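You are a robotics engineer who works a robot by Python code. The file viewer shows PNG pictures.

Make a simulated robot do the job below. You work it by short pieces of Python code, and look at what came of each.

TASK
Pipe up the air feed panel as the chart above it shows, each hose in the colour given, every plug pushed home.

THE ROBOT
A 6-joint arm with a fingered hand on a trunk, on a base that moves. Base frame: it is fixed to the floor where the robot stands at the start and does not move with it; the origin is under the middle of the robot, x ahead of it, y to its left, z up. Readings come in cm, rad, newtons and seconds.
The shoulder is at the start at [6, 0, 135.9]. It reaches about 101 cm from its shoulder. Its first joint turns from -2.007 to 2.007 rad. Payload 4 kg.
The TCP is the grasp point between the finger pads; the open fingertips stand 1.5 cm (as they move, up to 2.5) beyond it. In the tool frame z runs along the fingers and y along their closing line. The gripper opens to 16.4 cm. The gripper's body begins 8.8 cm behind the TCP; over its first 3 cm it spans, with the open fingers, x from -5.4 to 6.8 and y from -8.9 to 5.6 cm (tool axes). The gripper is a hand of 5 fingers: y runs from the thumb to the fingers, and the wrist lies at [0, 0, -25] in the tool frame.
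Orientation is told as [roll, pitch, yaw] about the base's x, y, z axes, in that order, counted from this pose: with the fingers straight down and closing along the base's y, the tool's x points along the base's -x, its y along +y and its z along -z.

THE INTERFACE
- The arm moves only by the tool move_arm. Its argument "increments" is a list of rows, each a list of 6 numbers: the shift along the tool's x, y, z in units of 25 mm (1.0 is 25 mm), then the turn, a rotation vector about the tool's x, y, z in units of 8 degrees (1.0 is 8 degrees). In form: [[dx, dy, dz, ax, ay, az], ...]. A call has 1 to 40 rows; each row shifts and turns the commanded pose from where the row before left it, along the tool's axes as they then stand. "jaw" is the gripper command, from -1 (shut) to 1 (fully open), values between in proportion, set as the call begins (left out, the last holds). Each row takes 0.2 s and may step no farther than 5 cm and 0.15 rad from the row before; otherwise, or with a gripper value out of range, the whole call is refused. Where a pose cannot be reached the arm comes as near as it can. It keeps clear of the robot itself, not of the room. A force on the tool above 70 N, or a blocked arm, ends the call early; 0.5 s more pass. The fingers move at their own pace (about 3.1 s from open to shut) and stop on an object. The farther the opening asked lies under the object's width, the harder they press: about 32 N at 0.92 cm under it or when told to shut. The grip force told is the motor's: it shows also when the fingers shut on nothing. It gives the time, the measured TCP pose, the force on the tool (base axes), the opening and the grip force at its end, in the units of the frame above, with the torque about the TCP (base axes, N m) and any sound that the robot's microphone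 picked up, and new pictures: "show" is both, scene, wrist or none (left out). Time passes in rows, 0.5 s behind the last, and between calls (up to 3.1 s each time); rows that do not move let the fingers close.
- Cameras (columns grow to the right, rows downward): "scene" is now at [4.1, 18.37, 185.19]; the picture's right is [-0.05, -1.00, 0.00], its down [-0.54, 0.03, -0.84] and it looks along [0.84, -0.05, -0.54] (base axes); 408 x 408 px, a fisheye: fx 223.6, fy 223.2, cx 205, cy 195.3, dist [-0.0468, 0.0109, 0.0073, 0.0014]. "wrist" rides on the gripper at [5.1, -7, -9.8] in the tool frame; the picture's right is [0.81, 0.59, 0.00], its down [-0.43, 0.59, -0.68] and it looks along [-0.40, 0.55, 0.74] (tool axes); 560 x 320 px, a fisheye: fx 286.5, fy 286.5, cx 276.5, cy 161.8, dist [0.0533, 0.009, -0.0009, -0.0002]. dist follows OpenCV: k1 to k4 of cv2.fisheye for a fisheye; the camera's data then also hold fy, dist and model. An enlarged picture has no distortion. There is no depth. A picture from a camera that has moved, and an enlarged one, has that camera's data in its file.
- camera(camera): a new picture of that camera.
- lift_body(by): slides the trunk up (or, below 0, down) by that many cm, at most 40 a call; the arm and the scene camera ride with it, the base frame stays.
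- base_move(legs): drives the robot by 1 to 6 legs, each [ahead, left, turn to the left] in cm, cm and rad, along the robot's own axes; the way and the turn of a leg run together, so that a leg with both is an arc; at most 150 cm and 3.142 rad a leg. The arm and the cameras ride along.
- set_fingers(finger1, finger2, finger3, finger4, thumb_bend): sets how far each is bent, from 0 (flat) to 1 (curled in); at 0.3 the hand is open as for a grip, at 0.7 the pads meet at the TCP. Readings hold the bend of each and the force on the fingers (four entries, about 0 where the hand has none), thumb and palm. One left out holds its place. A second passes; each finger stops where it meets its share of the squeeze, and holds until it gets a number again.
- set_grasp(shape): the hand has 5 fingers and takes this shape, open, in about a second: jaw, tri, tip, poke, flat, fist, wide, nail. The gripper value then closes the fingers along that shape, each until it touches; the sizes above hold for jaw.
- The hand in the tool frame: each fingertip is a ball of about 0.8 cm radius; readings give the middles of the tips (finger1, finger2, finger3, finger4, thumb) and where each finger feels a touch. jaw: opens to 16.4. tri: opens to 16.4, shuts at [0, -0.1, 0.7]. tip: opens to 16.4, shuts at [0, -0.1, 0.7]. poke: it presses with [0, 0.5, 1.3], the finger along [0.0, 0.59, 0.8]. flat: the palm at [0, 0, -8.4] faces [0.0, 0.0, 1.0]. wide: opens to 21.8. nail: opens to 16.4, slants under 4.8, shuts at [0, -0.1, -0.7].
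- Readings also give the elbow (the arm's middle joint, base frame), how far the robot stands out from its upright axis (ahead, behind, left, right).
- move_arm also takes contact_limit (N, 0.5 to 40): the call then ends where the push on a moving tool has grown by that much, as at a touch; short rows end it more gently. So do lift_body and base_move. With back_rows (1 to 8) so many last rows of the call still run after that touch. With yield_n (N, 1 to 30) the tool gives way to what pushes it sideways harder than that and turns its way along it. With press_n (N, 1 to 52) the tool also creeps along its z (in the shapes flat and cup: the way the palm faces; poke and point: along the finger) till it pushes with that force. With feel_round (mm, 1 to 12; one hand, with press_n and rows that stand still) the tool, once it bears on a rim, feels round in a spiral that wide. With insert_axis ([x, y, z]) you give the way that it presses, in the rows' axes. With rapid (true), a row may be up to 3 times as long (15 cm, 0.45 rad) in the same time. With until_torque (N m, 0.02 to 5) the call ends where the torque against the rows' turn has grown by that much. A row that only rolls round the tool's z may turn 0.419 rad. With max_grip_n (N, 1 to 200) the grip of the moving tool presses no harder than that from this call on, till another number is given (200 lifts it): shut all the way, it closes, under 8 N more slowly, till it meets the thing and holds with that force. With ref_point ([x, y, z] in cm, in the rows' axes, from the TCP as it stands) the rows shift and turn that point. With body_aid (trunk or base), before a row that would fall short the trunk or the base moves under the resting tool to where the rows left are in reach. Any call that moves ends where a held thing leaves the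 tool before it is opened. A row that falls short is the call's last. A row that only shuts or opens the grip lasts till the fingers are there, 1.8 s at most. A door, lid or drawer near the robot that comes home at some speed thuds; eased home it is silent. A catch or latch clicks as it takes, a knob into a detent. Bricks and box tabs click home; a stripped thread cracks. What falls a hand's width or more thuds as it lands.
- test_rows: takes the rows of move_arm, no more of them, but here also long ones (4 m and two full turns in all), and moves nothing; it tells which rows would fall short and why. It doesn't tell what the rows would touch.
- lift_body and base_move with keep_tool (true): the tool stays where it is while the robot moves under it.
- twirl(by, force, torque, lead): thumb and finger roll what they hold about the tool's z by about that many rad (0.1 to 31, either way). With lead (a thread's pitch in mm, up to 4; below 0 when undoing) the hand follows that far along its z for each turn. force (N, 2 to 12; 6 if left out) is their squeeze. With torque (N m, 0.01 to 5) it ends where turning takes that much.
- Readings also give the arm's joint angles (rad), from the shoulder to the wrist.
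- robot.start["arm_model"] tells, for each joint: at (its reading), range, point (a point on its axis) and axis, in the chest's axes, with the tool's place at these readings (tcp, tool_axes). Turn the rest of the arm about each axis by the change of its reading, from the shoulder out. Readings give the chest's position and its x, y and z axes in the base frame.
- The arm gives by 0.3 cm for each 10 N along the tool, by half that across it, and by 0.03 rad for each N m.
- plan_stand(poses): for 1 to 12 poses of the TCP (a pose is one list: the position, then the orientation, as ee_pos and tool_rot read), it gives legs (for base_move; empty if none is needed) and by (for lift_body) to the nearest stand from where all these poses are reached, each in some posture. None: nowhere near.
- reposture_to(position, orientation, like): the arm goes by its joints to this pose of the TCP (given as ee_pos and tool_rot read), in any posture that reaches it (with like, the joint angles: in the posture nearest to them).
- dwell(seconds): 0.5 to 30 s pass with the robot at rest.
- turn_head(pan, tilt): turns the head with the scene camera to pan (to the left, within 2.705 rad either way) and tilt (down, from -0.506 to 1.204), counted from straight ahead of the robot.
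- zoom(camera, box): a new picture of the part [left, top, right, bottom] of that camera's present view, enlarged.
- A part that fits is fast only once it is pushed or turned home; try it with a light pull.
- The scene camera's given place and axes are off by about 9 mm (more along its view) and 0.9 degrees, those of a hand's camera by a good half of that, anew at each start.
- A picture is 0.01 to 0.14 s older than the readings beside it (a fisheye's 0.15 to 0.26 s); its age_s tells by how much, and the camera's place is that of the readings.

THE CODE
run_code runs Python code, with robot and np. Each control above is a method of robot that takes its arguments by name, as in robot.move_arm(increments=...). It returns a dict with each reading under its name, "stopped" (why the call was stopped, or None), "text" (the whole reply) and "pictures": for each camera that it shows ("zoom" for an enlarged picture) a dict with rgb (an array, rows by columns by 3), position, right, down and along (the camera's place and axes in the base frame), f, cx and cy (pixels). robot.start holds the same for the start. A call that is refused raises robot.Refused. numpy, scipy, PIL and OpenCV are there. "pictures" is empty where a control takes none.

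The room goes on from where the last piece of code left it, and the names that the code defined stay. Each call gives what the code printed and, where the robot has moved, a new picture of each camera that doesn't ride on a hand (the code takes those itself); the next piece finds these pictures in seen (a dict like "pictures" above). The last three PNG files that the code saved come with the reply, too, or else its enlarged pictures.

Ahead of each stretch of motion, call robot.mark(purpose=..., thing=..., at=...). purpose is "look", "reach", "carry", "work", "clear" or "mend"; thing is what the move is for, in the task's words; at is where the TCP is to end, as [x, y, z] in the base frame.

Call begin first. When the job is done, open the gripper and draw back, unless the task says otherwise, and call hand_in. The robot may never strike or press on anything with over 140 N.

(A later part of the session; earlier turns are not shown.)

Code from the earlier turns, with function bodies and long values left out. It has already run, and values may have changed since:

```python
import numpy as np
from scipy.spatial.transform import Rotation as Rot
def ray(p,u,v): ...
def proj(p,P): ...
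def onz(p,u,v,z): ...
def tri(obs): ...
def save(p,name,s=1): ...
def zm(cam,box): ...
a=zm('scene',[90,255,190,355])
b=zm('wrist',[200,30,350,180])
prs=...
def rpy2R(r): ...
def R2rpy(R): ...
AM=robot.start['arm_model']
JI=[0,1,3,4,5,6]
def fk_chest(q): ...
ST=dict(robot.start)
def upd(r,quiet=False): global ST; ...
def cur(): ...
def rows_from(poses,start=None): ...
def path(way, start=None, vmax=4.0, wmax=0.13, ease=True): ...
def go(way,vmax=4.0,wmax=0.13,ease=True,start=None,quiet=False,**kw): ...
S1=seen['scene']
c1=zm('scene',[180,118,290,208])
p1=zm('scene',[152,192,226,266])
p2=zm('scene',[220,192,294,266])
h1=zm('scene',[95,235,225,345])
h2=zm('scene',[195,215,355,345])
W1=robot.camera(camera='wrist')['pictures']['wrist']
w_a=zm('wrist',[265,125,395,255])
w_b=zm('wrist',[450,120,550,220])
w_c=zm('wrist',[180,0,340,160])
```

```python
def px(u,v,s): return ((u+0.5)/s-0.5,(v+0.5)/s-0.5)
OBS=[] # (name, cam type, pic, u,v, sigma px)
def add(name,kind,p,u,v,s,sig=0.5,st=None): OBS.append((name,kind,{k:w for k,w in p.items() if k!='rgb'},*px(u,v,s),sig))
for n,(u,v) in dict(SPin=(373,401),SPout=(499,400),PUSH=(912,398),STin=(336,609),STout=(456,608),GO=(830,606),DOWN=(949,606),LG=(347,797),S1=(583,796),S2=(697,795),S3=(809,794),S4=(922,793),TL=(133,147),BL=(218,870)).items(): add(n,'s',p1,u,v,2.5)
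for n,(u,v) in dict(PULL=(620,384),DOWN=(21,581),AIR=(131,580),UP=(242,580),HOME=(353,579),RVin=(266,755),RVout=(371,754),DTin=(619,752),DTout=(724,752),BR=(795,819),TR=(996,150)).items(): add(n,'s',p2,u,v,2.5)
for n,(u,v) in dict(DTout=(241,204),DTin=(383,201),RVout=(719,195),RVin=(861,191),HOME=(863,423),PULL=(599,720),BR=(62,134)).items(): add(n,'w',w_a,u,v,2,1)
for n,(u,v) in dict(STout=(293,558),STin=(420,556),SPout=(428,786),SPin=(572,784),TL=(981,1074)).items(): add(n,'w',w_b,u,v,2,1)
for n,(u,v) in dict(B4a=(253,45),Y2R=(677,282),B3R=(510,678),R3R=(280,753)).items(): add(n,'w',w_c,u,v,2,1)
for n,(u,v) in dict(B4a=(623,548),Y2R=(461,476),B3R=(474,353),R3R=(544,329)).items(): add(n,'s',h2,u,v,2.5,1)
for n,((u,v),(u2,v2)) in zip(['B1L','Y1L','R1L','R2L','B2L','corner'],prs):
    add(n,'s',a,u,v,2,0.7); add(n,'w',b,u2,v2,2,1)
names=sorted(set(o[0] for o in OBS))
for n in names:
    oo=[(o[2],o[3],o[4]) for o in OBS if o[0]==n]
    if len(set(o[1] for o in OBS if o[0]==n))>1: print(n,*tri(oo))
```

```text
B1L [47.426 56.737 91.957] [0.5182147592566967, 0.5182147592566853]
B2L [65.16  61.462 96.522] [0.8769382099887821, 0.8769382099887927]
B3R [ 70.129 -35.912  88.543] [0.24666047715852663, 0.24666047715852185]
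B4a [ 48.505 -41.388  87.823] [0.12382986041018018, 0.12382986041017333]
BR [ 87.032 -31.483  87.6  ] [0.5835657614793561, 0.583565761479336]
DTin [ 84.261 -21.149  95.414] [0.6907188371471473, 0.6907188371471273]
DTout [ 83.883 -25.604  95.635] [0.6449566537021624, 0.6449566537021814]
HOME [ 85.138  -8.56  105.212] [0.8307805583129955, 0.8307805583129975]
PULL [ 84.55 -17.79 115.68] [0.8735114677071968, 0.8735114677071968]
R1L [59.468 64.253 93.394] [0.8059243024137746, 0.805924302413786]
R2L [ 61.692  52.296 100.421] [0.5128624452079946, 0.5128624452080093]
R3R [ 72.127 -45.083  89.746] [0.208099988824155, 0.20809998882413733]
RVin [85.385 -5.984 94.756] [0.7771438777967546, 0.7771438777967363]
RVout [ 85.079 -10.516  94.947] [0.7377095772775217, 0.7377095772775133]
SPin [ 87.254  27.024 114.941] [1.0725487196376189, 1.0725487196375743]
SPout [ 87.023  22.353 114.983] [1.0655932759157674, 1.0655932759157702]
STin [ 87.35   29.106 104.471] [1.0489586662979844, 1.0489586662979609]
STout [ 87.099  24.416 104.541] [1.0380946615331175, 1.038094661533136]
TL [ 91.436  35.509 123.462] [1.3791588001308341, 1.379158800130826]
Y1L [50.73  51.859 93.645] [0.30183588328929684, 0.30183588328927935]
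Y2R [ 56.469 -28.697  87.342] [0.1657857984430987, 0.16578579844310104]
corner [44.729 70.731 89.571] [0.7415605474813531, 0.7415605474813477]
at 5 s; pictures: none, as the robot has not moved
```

```python
from scipy.optimize import least_squares
ROW={**{n:0 for n in 'LG S1 S2 S3 S4 RVin RVout DTin DTout'.split()},**{n:1 for n in 'STin STout GO DOWN AIR UP HOME'.split()},**{n:2 for n in 'SPin SPout PUSH PULL'.split()}}
SN=list(ROW)
def fix(p,e):
    # e: rot(3, rad, cam axes), trans(3, cm, cam axes)
    M=np.array([p['right'],p['down'],p['along']]).T
    U,_,Vt=np.linalg.svd(M);M=U@Vt
    M2=M@Rot.from_rotvec(e[:3]).as_matrix()
    q=dict(p);q['position']=p['position']+M@e[3:6];q['right'],q['down'],q['along']=M2.T
    return q
TIPS=['B1L','Y1L','R1L','R2L','B2L','B4a','Y2R','B3R','R3R']
def bundle():
    free=[n for n in sorted(set(o[0] for o in OBS)) if n not in ROW and len(set(o[1] for o in OBS if o[0]==n))>1]
    def pts(x):
        x0,yaw,z0,z1,z2,zt=x[12:18];P={}
        for i,n in enumerate(SN):
            y=x[18+i];P[n]=np.array([x0-np.tan(yaw)*y,y,[z0,z1,z2][ROW[n]]])
        for i,n in enumerate(free):
            P[n]=x[38+3*i:41+3*i]
        return P
    def res(x):
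        P=pts(x);r=[]
        for n,k,p,u,v,s in OBS:
            if n in P: r+=list((proj(fix(p,x[:6] if k=='s' else x[6:12]),P[n])-[u,v])/s)
        r+=list(x[:3]/0.012)+list(x[3:6]/0.7)+list(x[6:9]/0.007)+list(x[9:12]/0.4)
        r+=[(P[n][2]-x[17])/0.05 for n in TIPS]
        return np.array(r)
    x=np.r_[np.zeros(12),86,0,95,105,115,88,np.zeros(20),np.concatenate([tri([(o[2],o[3],o[4]) for o in OBS if o[0]==n])[0] for n in free])]
    s=least_squares(res,x);return s,pts(s.x)
s,PT=bundle();ES,EW=s.x[:6],s.x[6:12]
print(s.cost,len(s.fun),ES,EW,s.x[12:18]); print(np.sqrt(np.diag(np.linalg.inv(s.jac.T@s.jac)))[:18])
for n in PT: print(n,PT[n])
ZT=s.x[17]
H={'B1':(h1,(248,646),(901,640)),'Y1':(h1,(335,577),(959,565)),'R1':(h1,(194,456),(776,446)),'R2':(h1,(351,365),(895,358)),'B2':(h1,(250,355),(790,280)),
'B3':(h2,(111,400),(474,353)),'R3':(h2,(182,326),(544,329)),'Y2':(h2,(47,479),(461,476)),'Y3':(h2,(358,578),(814,581)),'B4':(h2,(623,548),(533,221))}
for n,(p,l,r_) in H.items():
    A=onz(fix(p,ES),*px(*l,2.5),ZT);B=onz(fix(p,ES),*px(*r_,2.5),ZT);print(n,A,B,np.linalg.norm(A-B))
for uv in [(18,720),(1019,703)]: print(onz(fix(h1,ES),*px(*uv,2.5),ZT-.8))
for uv in [(880,620),(560,127)]: print(onz(fix(h2,ES),*px(*uv,2.5),ZT-.8))
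print('leg',onz(fix(h2,ES),*px(570,850,2.5),0),onz(fix(a,ES),*px(412,733,2),0))
```

```text
14.79080186087007 131 [-0.008  0.001 -0.013 -1.059  1.042  1.085] [ 0.001 -0.     0.    -0.2    0.339 -0.338] [  86.4   -477.55    92.901  103.447  113.995   84.908]
[0.004 0.005 0.003 0.462 0.46  0.358 0.004 0.004 0.003 0.314 0.338 0.38  0.755 0.005 0.578 0.522 0.472 0.742]
LG [87.247 29.908 92.901]
S1 [86.974 20.277 92.901]
S2 [86.842 15.613 92.901]
S3 [86.712 11.022 92.901]
S4 [86.581  6.382 92.901]
RVin [86.243 -5.545 92.901]
RVout [ 86.113 -10.163  92.901]
DTin [ 85.803 -21.114  92.901]
DTout [ 85.671 -25.762  92.901]
STin [ 87.241  29.697 103.447]
STout [ 87.109  25.044 103.447]
GO [ 86.697  10.48  103.447]
DOWN [ 86.565   5.808 103.447]
AIR [ 86.434   1.193 103.447]
UP [ 86.303  -3.446 103.447]
HOME [ 86.171  -8.091 103.447]
SPin [ 87.184  27.667 113.995]
SPout [ 87.052  23.024 113.995]
PUSH [ 86.62    7.76  113.995]
PULL [ 85.906 -17.474 113.995]
B1L [49.112 59.397 84.906]
B2L [71.338 67.137 84.908]
B3R [ 71.944 -36.735  84.908]
B4a [ 49.149 -42.26   84.909]
BR [ 89.092 -31.965  84.378]
R1L [62.934 68.396 84.906]
R2L [70.1   58.503 84.909]
R3R [ 74.854 -46.87   84.909]
TL [ 91.272  36.102 122.6  ]
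Y1L [53.446 54.85  84.909]
Y2R [ 57.121 -29.011  84.906]
corner [45.495 73.225 84.538]
B1 [49.086 59.453 84.908] [47.595 14.336 84.908] 45.14081997597111
Y1 [53.427 54.843 84.908] [52.415  9.802 84.908] 45.05233825265585
R1 [62.914 68.435 84.908] [61.923 23.312 84.908] 45.133998693376036
R2 [70.248 58.562 84.908] [69.134 13.527 84.908] 45.04838419624663
B2 [71.493 67.186 84.908] [77.043 22.375 84.908] 45.153834459906804
B3 [67.435  7.984 84.908] [ 71.887 -36.796  84.908] 45.00039596763367
R3 [77.046 -1.868 84.908] [ 74.9   -47.045  84.908] 45.227851962673135
Y2 [58.564 15.762 84.908] [ 57.098 -28.905  84.908] 44.691001544008714
Y3 [ 47.519 -14.461  84.908] [ 45.38  -59.606  84.908] 45.19526958163638
B4 [ 49.181 -42.342  84.908] [ 92.355 -54.229  84.908] 44.780256971044984
[45.516 73.408 84.108]
[43.713  6.536 84.108]
[ 42.076 -64.107  84.108]
[112.329 -68.733  84.108]
leg [ 45.98  -62.907   0.   ] [49.181 69.473  0.   ]
at 5 s; pictures: none, as the robot has not moved
```

```python
robot.mark(purpose='reach',thing='blue hose plug',at=[77,25,86])
r=upd(robot.set_grasp(shape='tip'))
print(r['fingertips'],r['bend'])
z=zm('scene',[305,165,395,275]); save(z,'a.png',2)
w=robot.camera(camera='wrist')['pictures']['wrist']; save(w,'b.png',2)
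```

```text
t 5.7 stop: None pos [45.95, -28.06, 140.13] rot [0.003, 0.0, -1.0] F [0.6, -0.7, 0.7] T [-0.02, 0.0, 0.0] w 16.42 gf 0.1 q [0.614, 0.129, 0.0, 1.665, 0.002, 1.346, -1.185]
[[11.17, -3.64, -0.99], [5.23, 7.26, 0.65], [-5.31, 7.29, 0.72], [-11.2, -3.59, -0.98], [0.0, -9.0, 0.75]] [0.0, 0.3, 0.3, 0.0, 0.23]
at 6 s; pictures: scene, a.png, b.png
```

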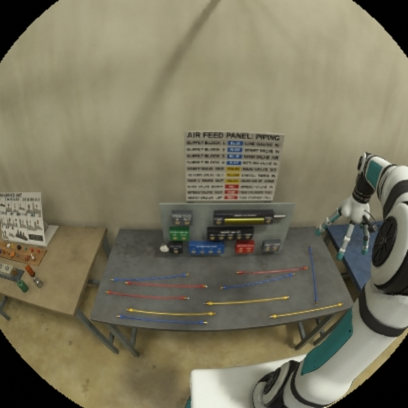

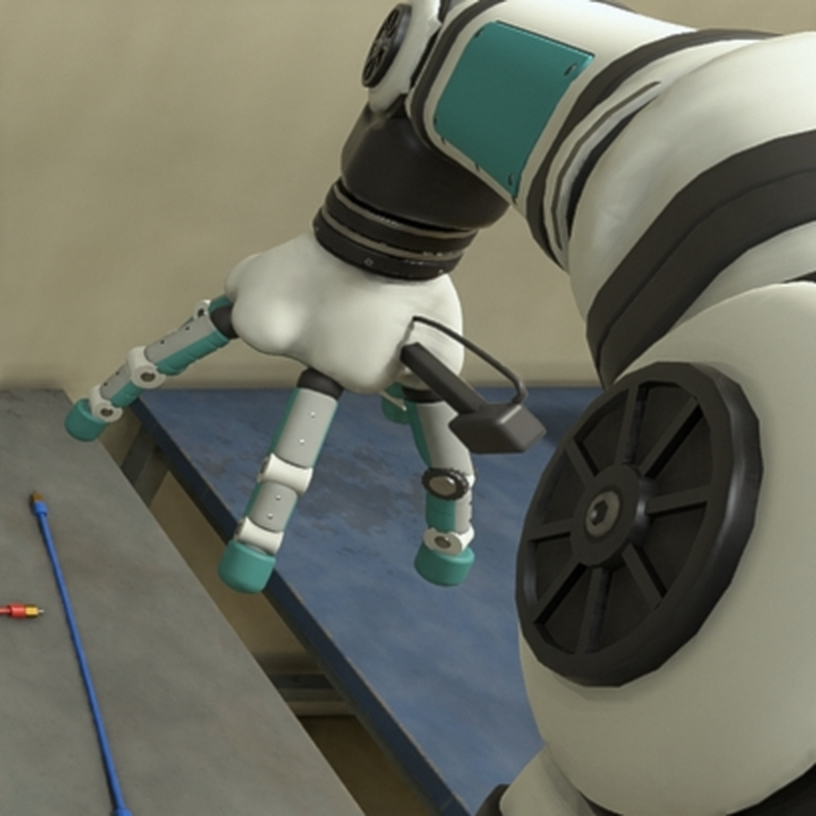

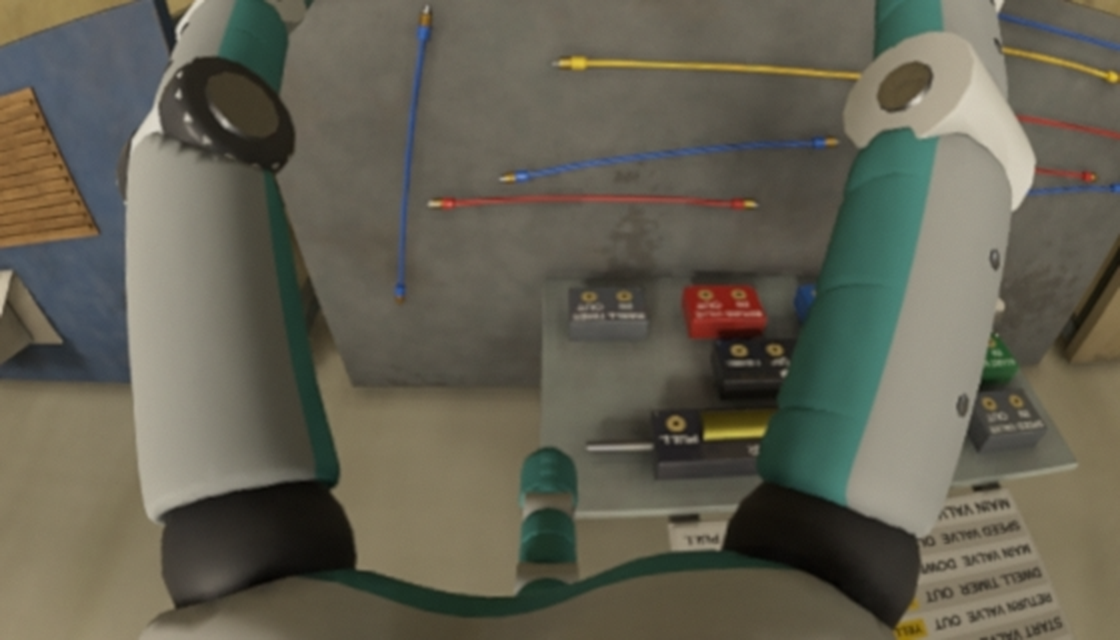

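```python
r=upd(robot.set_fingers(finger1=1.0,finger2=0.55,finger3=0.55,finger4=1.0,thumb_bend=1.0))
print(r['text'])
z=zm('scene',[320,175,390,255]); save(z,'a.png',2.5)
w=robot.camera(camera='wrist')['pictures']['wrist']; save(w,'b.png',2)
```

```text
t 7.0 stop: None pos [45.96, -28.06, 140.13] rot [0.003, 0.0, -1.0] F [0.2, 0.5, 0.6] T [0.0, 0.01, -0.01] w 5.65 gf 0.0 q [0.614, 0.129, 0.0, 1.665, 0.002, 1.346, -1.185]
clock: 7.0
ee_pos: [45.96, -28.06, 140.13]
tool_rot: [0.003, 0.0, -1.0]
wrist_force: [0.2, 0.5, 0.6]
mean force: [-0.28, 0.13, -0.11]
torque: [0.0, 0.01, -0.01]
grip_width: 5.65
gripper_force: 0.0
shape: fingers
bend: [0.41, 0.51, 0.51, 0.41, 0.68]
finger forces: [0.0, 0.0, 0.0, 0.0, 0.0, 0.0]
fingertips: [[6.21, -1.97, 1.41], [2.72, 3.54, 0.97], [-2.71, 3.63, 1.06], [-6.22, -2.01, 1.37], [0.01, 0.37, -1.12]]
joint angles: [0.614, 0.129, 0.0, 1.665, 0.002, 1.346, -1.185]
elbow: [12.93, -4.95, 170.56]
trunk travel left (down, up): [-88.7, 10.3]
robot x, y, heading: [-0.29, -0.3, 0.005]
stands out: [53.7, 30.8, 30.8, 35.7]
chest position: [0.13, 0.01, 135.8]
chest axes: [[1.0, 0.0, -0.0009], [0.0, 1.0, 0.0], [0.0009, 0.0, 1.0]]
head pan, tilt: [-0.052, 0.572]
at 7 s; pictures: scene, a.png, b.png
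```

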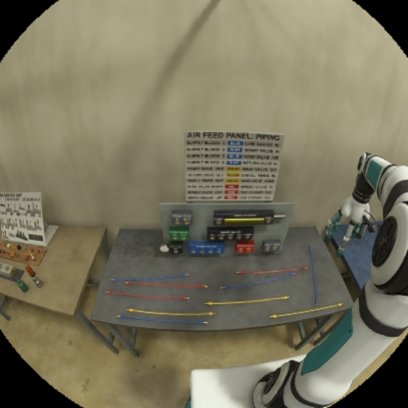

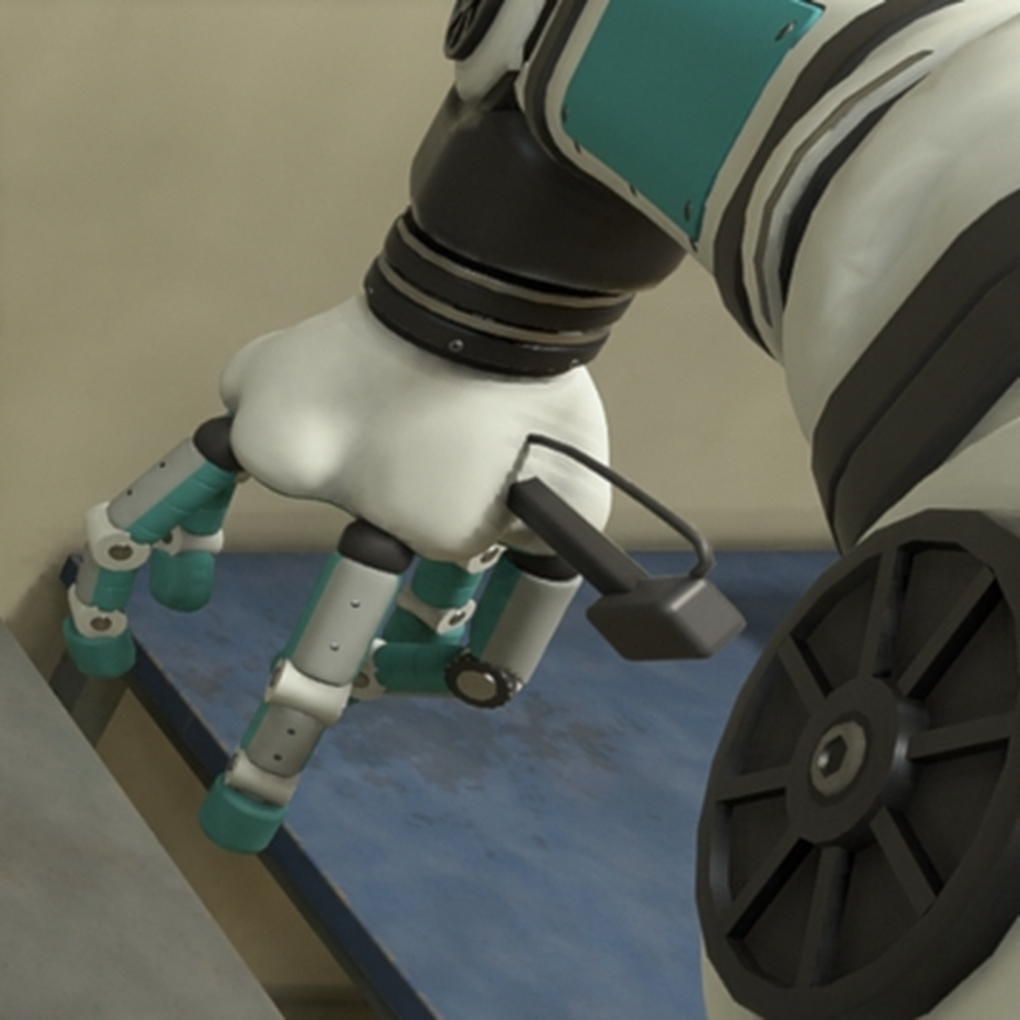

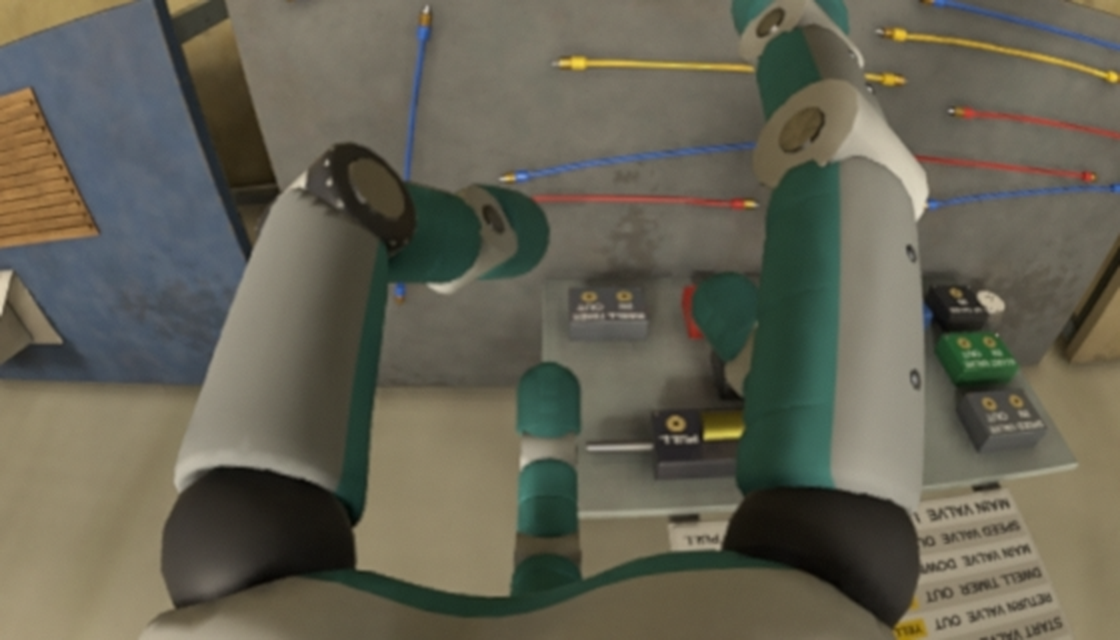

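```python
r=upd(robot.dwell(seconds=1.0))
print(r['bend'],r['fingertips'],r['finger forces'])
z=zm('scene',[320,175,390,255]); save(z,'a.png',2.5)
w=robot.camera(camera='wrist')['pictures']['wrist']; save(w,'b.png',2)
```

```text
t 8.0 stop: None pos [45.95, -28.06, 140.13] rot [0.003, 0.0, -1.0] F [1.0, 0.8, 0.2] T [-0.02, -0.01, 0.01] w 3.81 gf 0.0 q [0.614, 0.129, 0.0, 1.665, 0.002, 1.346, -1.185]
[0.72, 0.55, 0.55, 0.72, 1.0] [[0.66, -0.2, 0.21], [2.26, 3.23, 0.72], [-2.28, 3.27, 0.78], [-0.65, -0.26, 0.26], [0.0, 2.83, -3.97]] [0.0, 0.0, 0.1, 0.1, 0.1, 0.1]
at 8 s; pictures: scene, a.png, b.png
```

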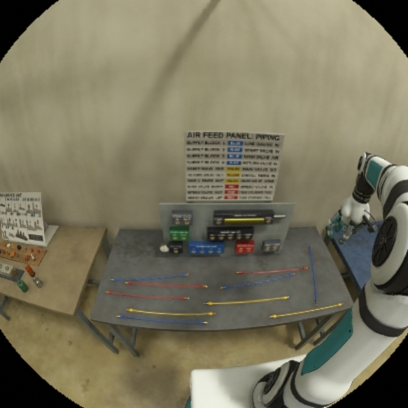

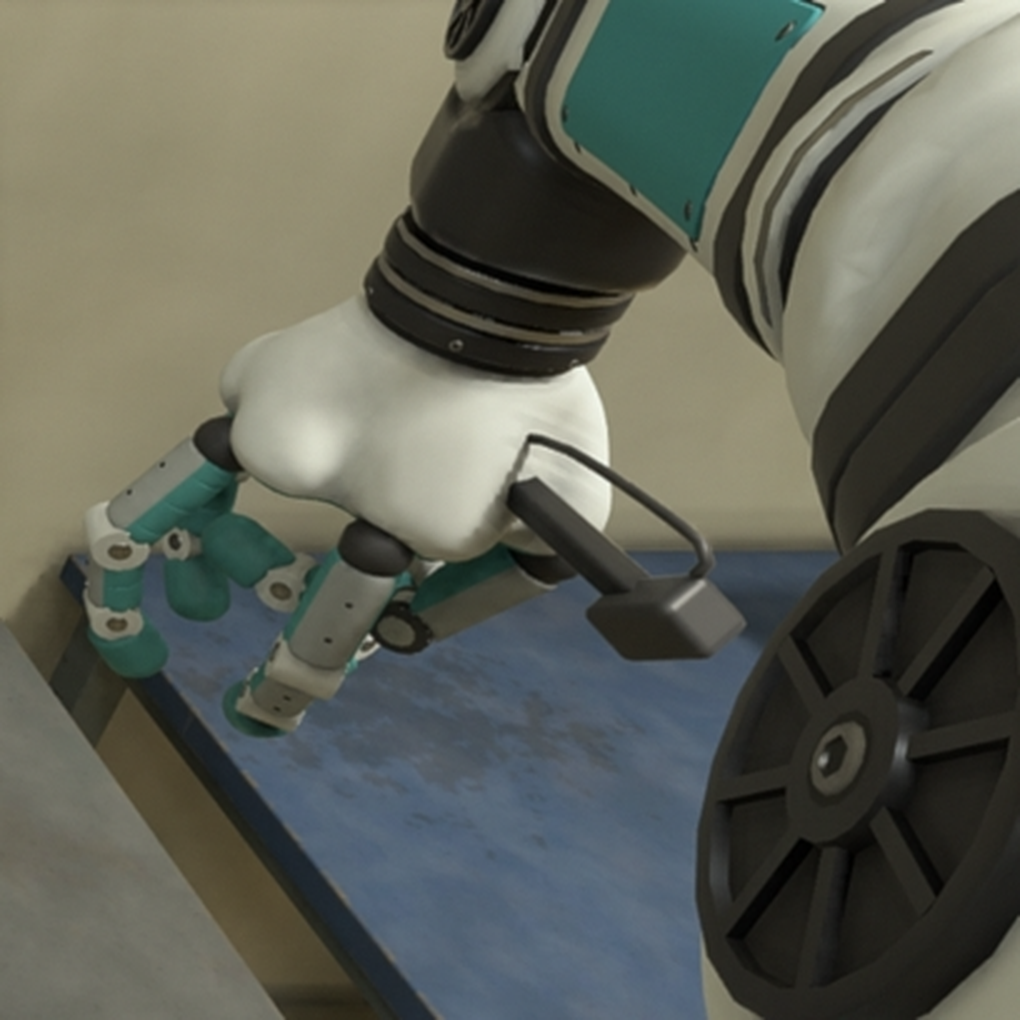

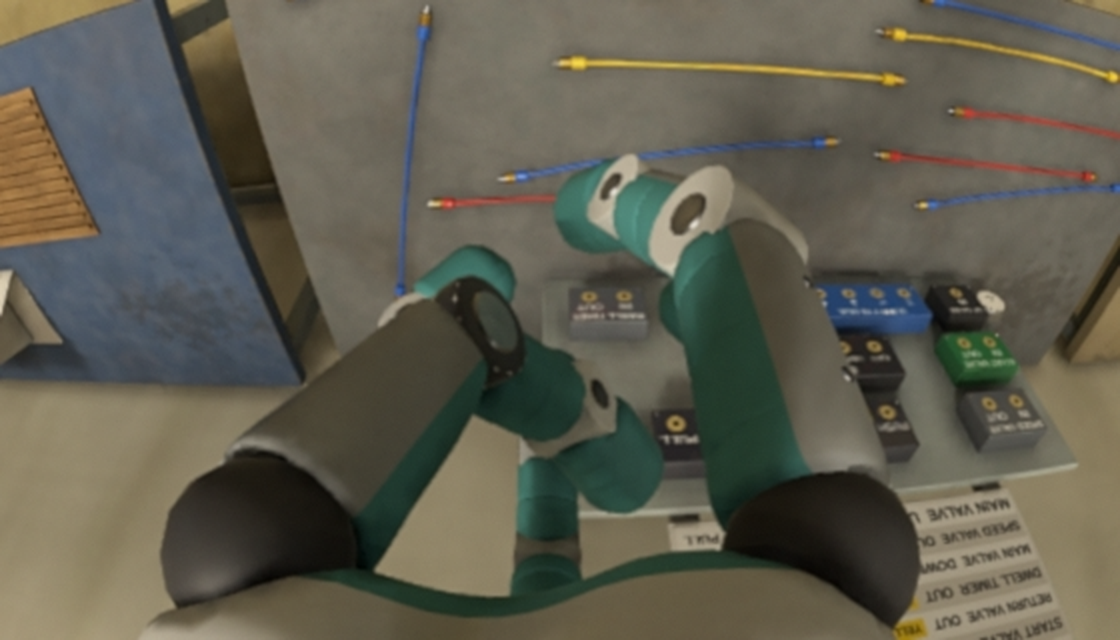

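```python
RNG=np.array(AM['range'])
def ik(p,R,chest,q0):
    q0=np.array(q0,float)
    def f(x):
        q=np.zeros(7);q[JI]=x;t,Rq,_=fk_chest(q)
        return np.r_[(t+chest-p)/10,Rot.from_matrix(Rq.T@R).as_rotvec()]
    s=least_squares(f,q0[JI],method='lm');q=np.zeros(7);q[JI]=s.x
    return q,np.abs(s.fun).max()
def margin(q): return min(min(q[i]-RNG[i,0],RNG[i,1]-q[i]) for i in JI)
def frame_t(al,th):
    al,th=np.radians([al,th]);eu=np.array([np.cos(al),np.sin(al),0]);ez=np.array([0,0,1.])
    a=np.cos(th)*eu+np.sin(th)*ez;d=-np.sin(th)*eu+np.cos(th)*ez
    return np.array([a,d,np.cross(a,d)]).T
def frame_w(h,pitch=0):
    h,pitch=np.radians([h,pitch]);a=np.array([np.cos(h)*np.cos(pitch),np.sin(h)*np.cos(pitch),np.sin(pitch)])
    d=np.array([np.cos(h)*np.sin(pitch),np.sin(h)*np.sin(pitch),-np.cos(pitch)])
    return np.array([a,d,np.cross(a,d)]).T
CT=np.array([-0.51,-0.165,0.7])
def gpose(c,h,al,th,pitch=0,ct=None):
    R=frame_w(h,pitch)@frame_t(al,th).T
    return np.array(c,float)-R@(CT if ct is None else ct),R
def qguess(c,h,al,chest):
    j1=-np.arctan2(c[1]-chest[1],c[0]-chest[0]-6);psi=np.radians(h+al-180)
    return [j1,0.9,0,1.2,0,1.0,-1.571-j1-psi]
tests={'LG':([84.5,30,93],0),'DTout':([83,-26,93],0),'SPin':([84.5,27.7,114],0),'PULL':([83,-17.5,114],0),'PUSH':([84,7.8,114],0),
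'B2R':([76.6,26,85],-83),'B1R':([47.7,18,85],-92),'Y1R':([52.5,13.5,85],-92),'R1R':([62,27,85],-92),'R2R':([69,17,85],-92),'B3L':([67.8,4,85],95),'R3L':([77,-5.6,85],88),'Y2L':([58.5,12,85],88),'Y3L':([47.4,-18,85],88),'B4a':([52.8,-43.3,85],-195),'B2L':([72,58,85],95),'fr':([70,-40,85],-100)}
for chest in [np.array([12,0,136.]),np.array([12,0,126.])]:
    print(chest)
    for n,(c,h) in tests.items():
        out=''
        for al in (18,198):
            hh=h if not(n=='B4a' and al==18) else h+360
            p,R=gpose(c,hh,al,30);q,e=ik(p,R,chest,qguess(c,hh,al,chest))
            out+=f' | {al} {np.round(q[JI],2)} m={margin(q):.2f} {"" if e<1e-3 else "FAIL"}'
        print(n,out)
```

```text
[ 12.   0. 136.]
LG  | 18 [-0.51  1.2   1.28 -0.93  0.31  2.61] m=0.39  | 198 [-0.52  1.2   1.31 -1.    0.3  -0.45] m=1.11 
DTout  | 18 [ 0.46  1.13  1.44  4.33 -0.24 -3.46] m=-1.46  | 198 [ 0.46  1.13  1.47 -5.    0.23  2.71] m=-2.14 
SPin  | 18 [-0.48  0.76  1.49 -0.53  0.47  2.16] m=0.85  | 198 [-0.48  0.75  1.53 -0.56  0.45 -0.95] m=0.96 
PULL  | 18 [0.32 0.63 1.72 0.5  0.33 0.5 ] m=0.85  | 198 [ 0.32  0.62  1.75  0.54  0.31 -2.69] m=0.31 
PUSH  | 18 [-0.15  0.61  1.76 -0.29  0.26  1.67] m=0.80  | 198 [-0.15  0.6   1.8  -0.33  0.24 -1.43] m=0.77 
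B2R  | 18 [-0.59  1.64  0.6  -0.5   1.2   3.55] m=-0.55  | 198 [-0.6   1.7   0.51 -0.49  1.24  0.4 ] m=0.18 
B1R  | 18 [-0.79  1.15  1.86 -0.61  0.63  4.24] m=-1.24  | 198 [-0.81  1.17  1.83 -0.59  0.64  1.09] m=0.74 
Y1R  | 18 [-0.64  1.15  1.84 -0.73  0.63  4.2 ] m=-1.20  | 198 [-0.66  1.17  1.81 -0.71  0.64  1.05] m=0.75 
R1R  | 18 [-0.73  1.35  1.25 -0.45  0.98  3.93] m=-0.93  | 198 [-0.74  1.38  1.2  -0.44  0.99  0.78] m=0.42 
R2R  | 18 [-0.52  1.35  1.26 -0.56  0.92  3.82] m=-0.81  | 198 [-0.53  1.37  1.22 -0.55  0.93  0.67] m=0.48 
B3L  | 18 [ 0.16  1.22  1.58  0.88  0.68 -1.35] m=0.73  | 198 [ 0.18  1.24  1.56  0.86  0.69 -4.49] m=-1.49 
R3L  | 18 [ 0.29  1.38  1.16  0.68  0.87 -1.09] m=0.55  | 198 [ 0.31  1.4   1.14  0.67  0.88 -4.24] m=-1.24 
Y2L  | 18 [ 0.    1.13  1.95 -1.66 -0.52  1.39] m=0.62  | 198 [ 0.03  1.14  1.93 -1.67 -0.52 -1.76] m=0.63 
Y3L  | 18 [ 0.8   1.14  1.9   0.68  0.6  -1.75] m=0.67  | 198 [ 0.82  1.16  1.87  0.66  0.61 -4.88] m=-1.88 
B4a  | 18 [ 0.78  1.5   0.89 -0.27  1.23 -2.25] m=0.19  | 198 [ 0.77  1.55  0.81 -0.26  1.26  0.89] m=0.15 
B2L  | 18 [-0.7   1.85  0.21  0.58  0.81 -0.04] m=0.17 FAIL | 198 [-0.69  1.86  0.21  0.58  0.82 -3.19] m=-0.19 FAIL
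fr  | 18 [ 0.47  1.37  1.19 -0.94  0.64  3.32] m=-0.31  | 198 [ 0.46  1.38  1.19 -0.94  0.64  0.19] m=0.77 
[ 12.   0. 126.]
LG  | 18 [-0.51  0.99  1.4  -0.73  0.38  2.4 ] m=0.60  | 198 [-0.52  0.98  1.43 -0.78  0.36 -0.69] m=1.05 
DTout  | 18 [0.45 0.91 1.55 0.84 0.3  0.03] m=1.01  | 198 [ 0.46  0.91  1.58  0.91  0.28 -3.19] m=-0.18 
SPin  | 18 [-0.48  0.62  1.45 -0.4   0.63  2.  ] m=0.78  | 198 [-0.48  0.6   1.49 -0.42  0.61 -1.11] m=0.80 
PULL  | 18 [0.32 0.48 1.68 0.32 0.51 0.7 ] m=0.79  | 198 [ 0.32  0.46  1.72  0.34  0.49 -2.47] m=0.53 
PUSH  | 18 [-0.15  0.45  1.72 -0.17  0.46  1.54] m=0.76  | 198 [-0.15  0.43  1.76 -0.18  0.43 -1.59] m=0.75 
B2R  | 18 [-0.59  1.35  0.91 -0.5   1.19  3.56] m=-0.56  | 198 [-0.6   1.37  0.87 -0.5   1.2   0.42] m=0.21 
B1R  | 18 [-0.79  0.87  2.03 -0.54  0.72  4.15] m=-1.15  | 198 [-0.81  0.89  2.   -0.53  0.73  1.01] m=0.57 
Y1R  | 18 [-0.64  0.88  2.01 -0.64  0.71  4.09] m=-1.09  | 198 [-0.66  0.9   1.98 -0.63  0.72  0.95] m=0.58 
R1R  | 18 [-0.73  1.11  1.43 -0.44  1.03  3.9 ] m=-0.89  | 198 [-0.74  1.13  1.39 -0.43  1.05  0.76] m=0.37 
R2R  | 18 [-0.52  1.1   1.44 -0.54  0.98  3.78] m=-0.77  | 198 [-0.53  1.12  1.41 -0.53  0.99  0.64] m=0.43 
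B3L  | 18 [ 0.16  0.97  1.74  0.8   0.74 -1.25] m=0.67  | 198 [ 0.18  0.99  1.73  0.79  0.74 -4.4 ] m=-1.39 
R3L  | 18 [ 0.29  1.14  1.35  0.65  0.91 -1.05] m=0.50  | 198 [ 0.31  1.16  1.33  0.65  0.92 -4.2 ] m=-1.20 
Y2L  | 18 [ 0.    0.84  2.11 -4.99  0.54  4.76] m=-2.13  | 198 [ 0.03  0.86  2.11 -5.    0.55  1.6 ] m=-2.14 
Y3L  | 18 [ 0.8   0.86  2.06  0.6   0.69 -1.64] m=0.50  | 198 [ 0.82  0.88  2.04  0.58  0.7  -4.78] m=-1.77 
B4a  | 18 [ 0.78  1.25  1.12 -0.27  1.25 -2.26] m=0.16  | 198 [ 0.77  1.28  1.06 -0.26  1.28  0.88] m=0.14 
B2L  | 18 [-0.69  1.47  0.66  0.61  0.79 -0.1 ] m=0.62  | 198 [-0.68  1.46  0.71  0.63  0.77 -3.27] m=-0.27 
fr  | 18 [ 0.47  1.13  1.37 -0.88  0.67  3.24] m=-0.24  | 198 [ 0.46  1.14  1.38 -0.88  0.67  0.12] m=0.74
at 8 s; pictures: none, as the robot has not moved
```

```python
robot.mark(purpose='reach',thing='blue hose plug',at=[61,-28,127])
r=upd(robot.set_fingers(finger2=1.0,finger3=0.61,thumb_bend=0.61))
r=upd(robot.base_move(legs=[[15,0,0]]))
print(r['robot x, y, heading'],r['chest position'])
Sb=r['pictures']['scene']
pb1=zm('scene',[140,205,226,291]); pb2=zm('scene',[220,205,306,291])
r=upd(robot.lift_body(by=-13))
print(r['robot x, y, heading'],r['chest position'],r['bend'],r['fingertips'])
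w=robot.camera(camera='wrist')['pictures']['wrist']; save(w,'b.png',2)
save(pb1,'pb1.png',2);save(pb2,'pb2.png',2)
```

```text
t 9.3 stop: None pos [45.96, -28.06, 140.13] rot [0.003, 0.0, -1.0] F [-0.3, 0.1, -0.5] T [0.01, -0.04, 0.04] w 0.06 gf 0.0 q [0.614, 0.129, 0.0, 1.665, 0.002, 1.346, -1.185]
t 11.3 stop: None pos [60.95, -27.8, 140.16] rot [0.0, 0.001, -0.994] F [-0.6, -0.2, 0.7] T [0.01, 0.02, -0.01] w 0.0 gf 0.1 q [0.614, 0.131, 0.0, 1.665, 0.002, 1.346, -1.185]
[14.47, 0.01, 0.008] [15.03, 0.08, 135.81]
t 13.4 stop: None pos [61.09, -27.91, 127.15] rot [0.001, -0.001, -0.994] F [0.9, 0.2, -1.0] T [-0.02, 0.0, 0.0] w 0.0 gf 0.1 q [0.614, 0.129, 0.0, 1.663, 0.002, 1.347, -1.187]
[14.47, 0.01, 0.008] [14.97, 0.02, 122.91] [0.71, 0.75, 0.61, 0.71, 0.64] [[0.66, -0.66, 0.42], [0.2, 0.44, -0.47], [-1.62, 2.08, 0.76], [-0.82, -0.32, 0.39], [-0.02, -0.45, -0.82]]
at 13 s; pictures: scene, b.png, pb1.png, pb2.png
```

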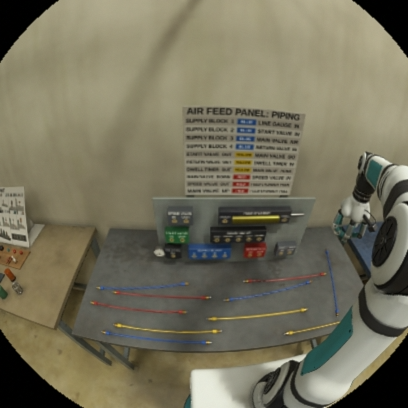

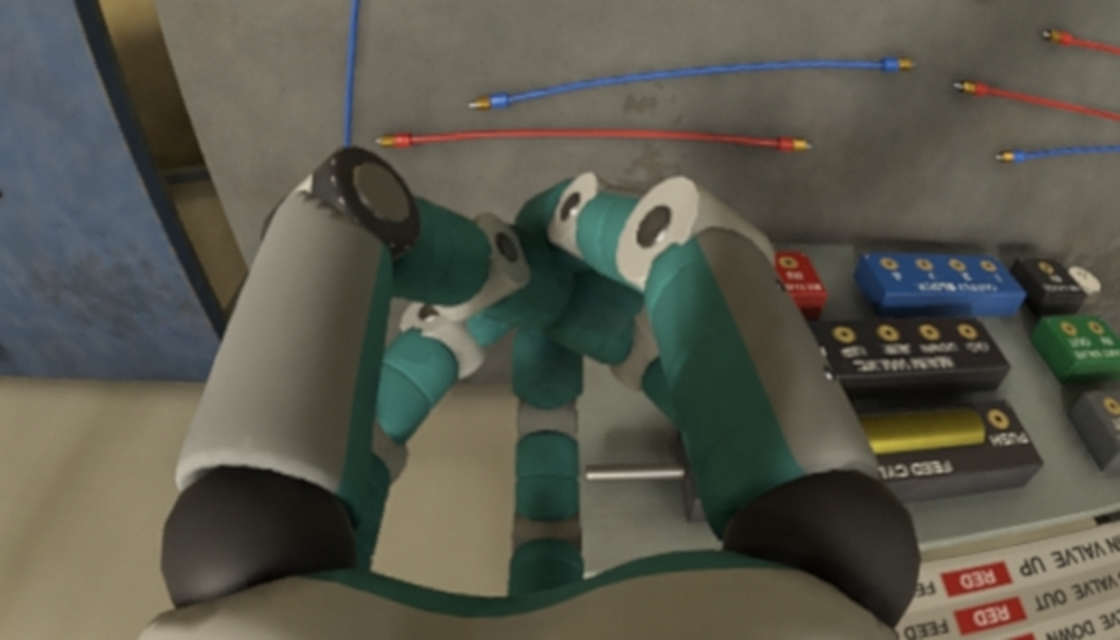

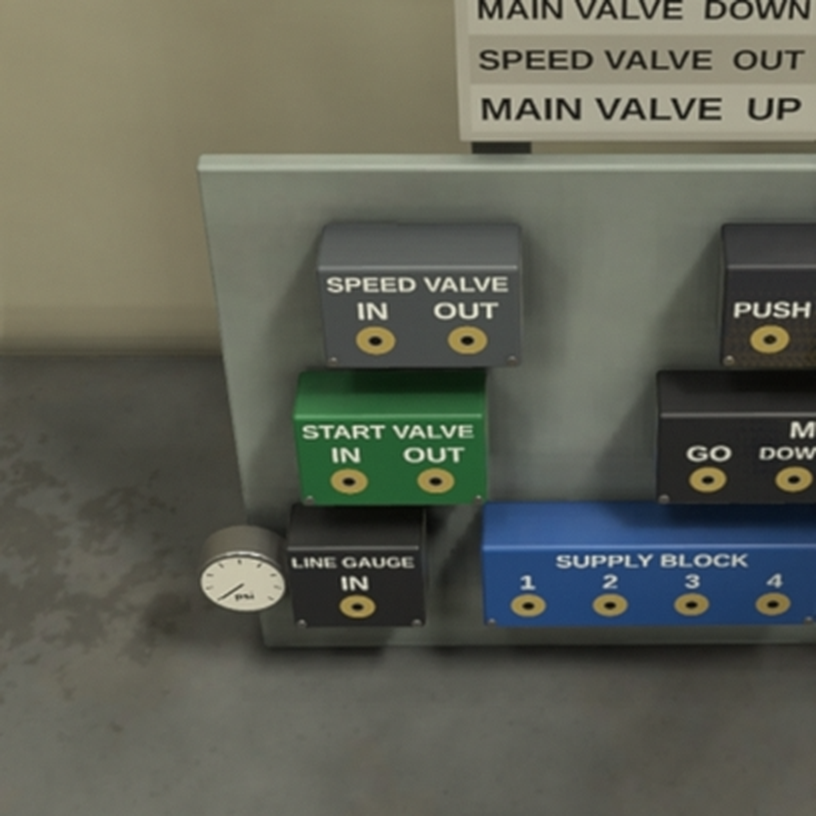

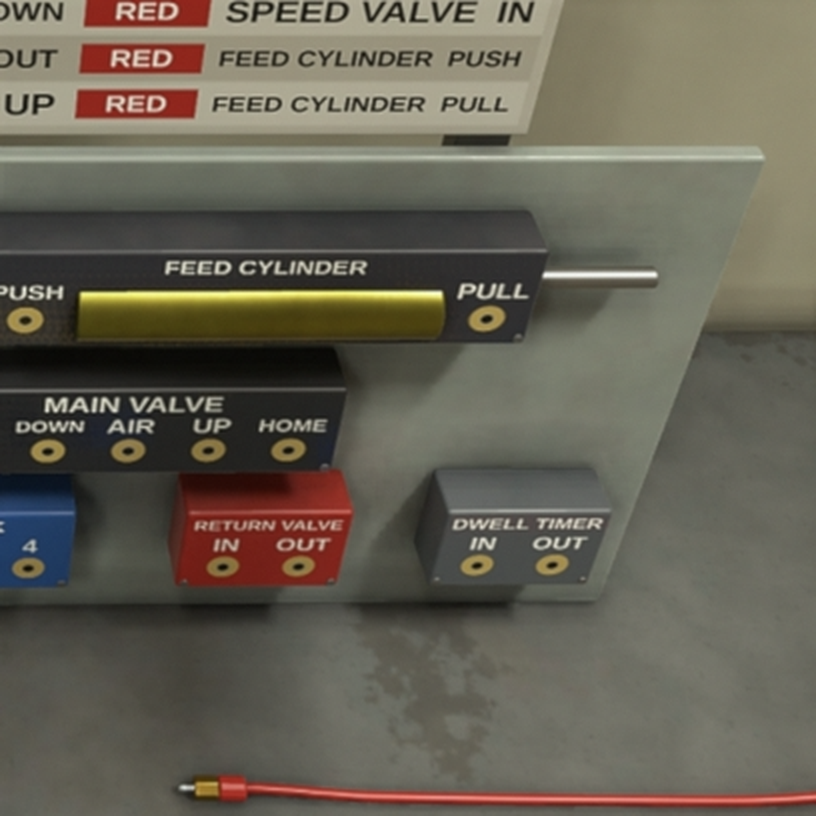

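```python
print(ST['finger forces'])
robot.mark(purpose='reach',thing='blue hose plug',at=[61,-28,127])
r=upd(robot.set_fingers(finger1=0.0,finger4=0.0,finger2=0.56,finger3=0.56,thumb_bend=1.0))
print(r['bend'],r['fingertips'],r['finger forces'])
r=upd(robot.dwell(seconds=1.5))
print(r['bend'],r['fingertips'],r['finger forces'])
zh=zm('scene',[320,175,390,255]); save(zh,'a.png',2.5)
wh=robot.camera(camera='wrist')['pictures']['wrist']; save(wh,'b.png',2)
```

```text
[0.0, 0.0, 0.0, 0.0, 0.0, 0.1]
t 14.7 stop: None pos [60.98, -27.78, 127.24] rot [0.001, 0.001, -0.994] F [-0.8, 0.3, -0.7] T [-0.01, -0.03, 0.0] w 7.79 gf 0.1 q [0.614, 0.131, 0.0, 1.663, 0.002, 1.346, -1.185]
[0.42, 0.56, 0.56, 0.42, 1.0] [[5.95, -1.9, 1.39], [2.17, 2.86, 0.76], [-2.22, 2.92, 0.7], [-5.96, -2.04, 1.4], [-0.04, 2.8, -4.08]] [0.0, 0.1, 0.1, 0.0, 0.1, 0.0]
t 16.2 stop: None pos [60.97, -27.78, 127.24] rot [0.001, 0.001, -0.994] F [-0.9, -0.2, -0.3] T [-0.01, 0.05, 0.01] w 11.67 gf 0.1 q [0.614, 0.131, 0.0, 1.663, 0.002, 1.346, -1.185]
[0.02, 0.56, 0.56, 0.0, 1.0] [[11.14, -3.59, -1.09], [2.18, 2.99, 0.61], [-2.22, 2.92, 0.7], [-11.18, -3.65, -1.11], [-0.04, 2.8, -4.08]] [0.1, 0.0, 0.0, 0.0, 0.1, 0.0]
at 16 s; pictures: scene, a.png, b.png
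```

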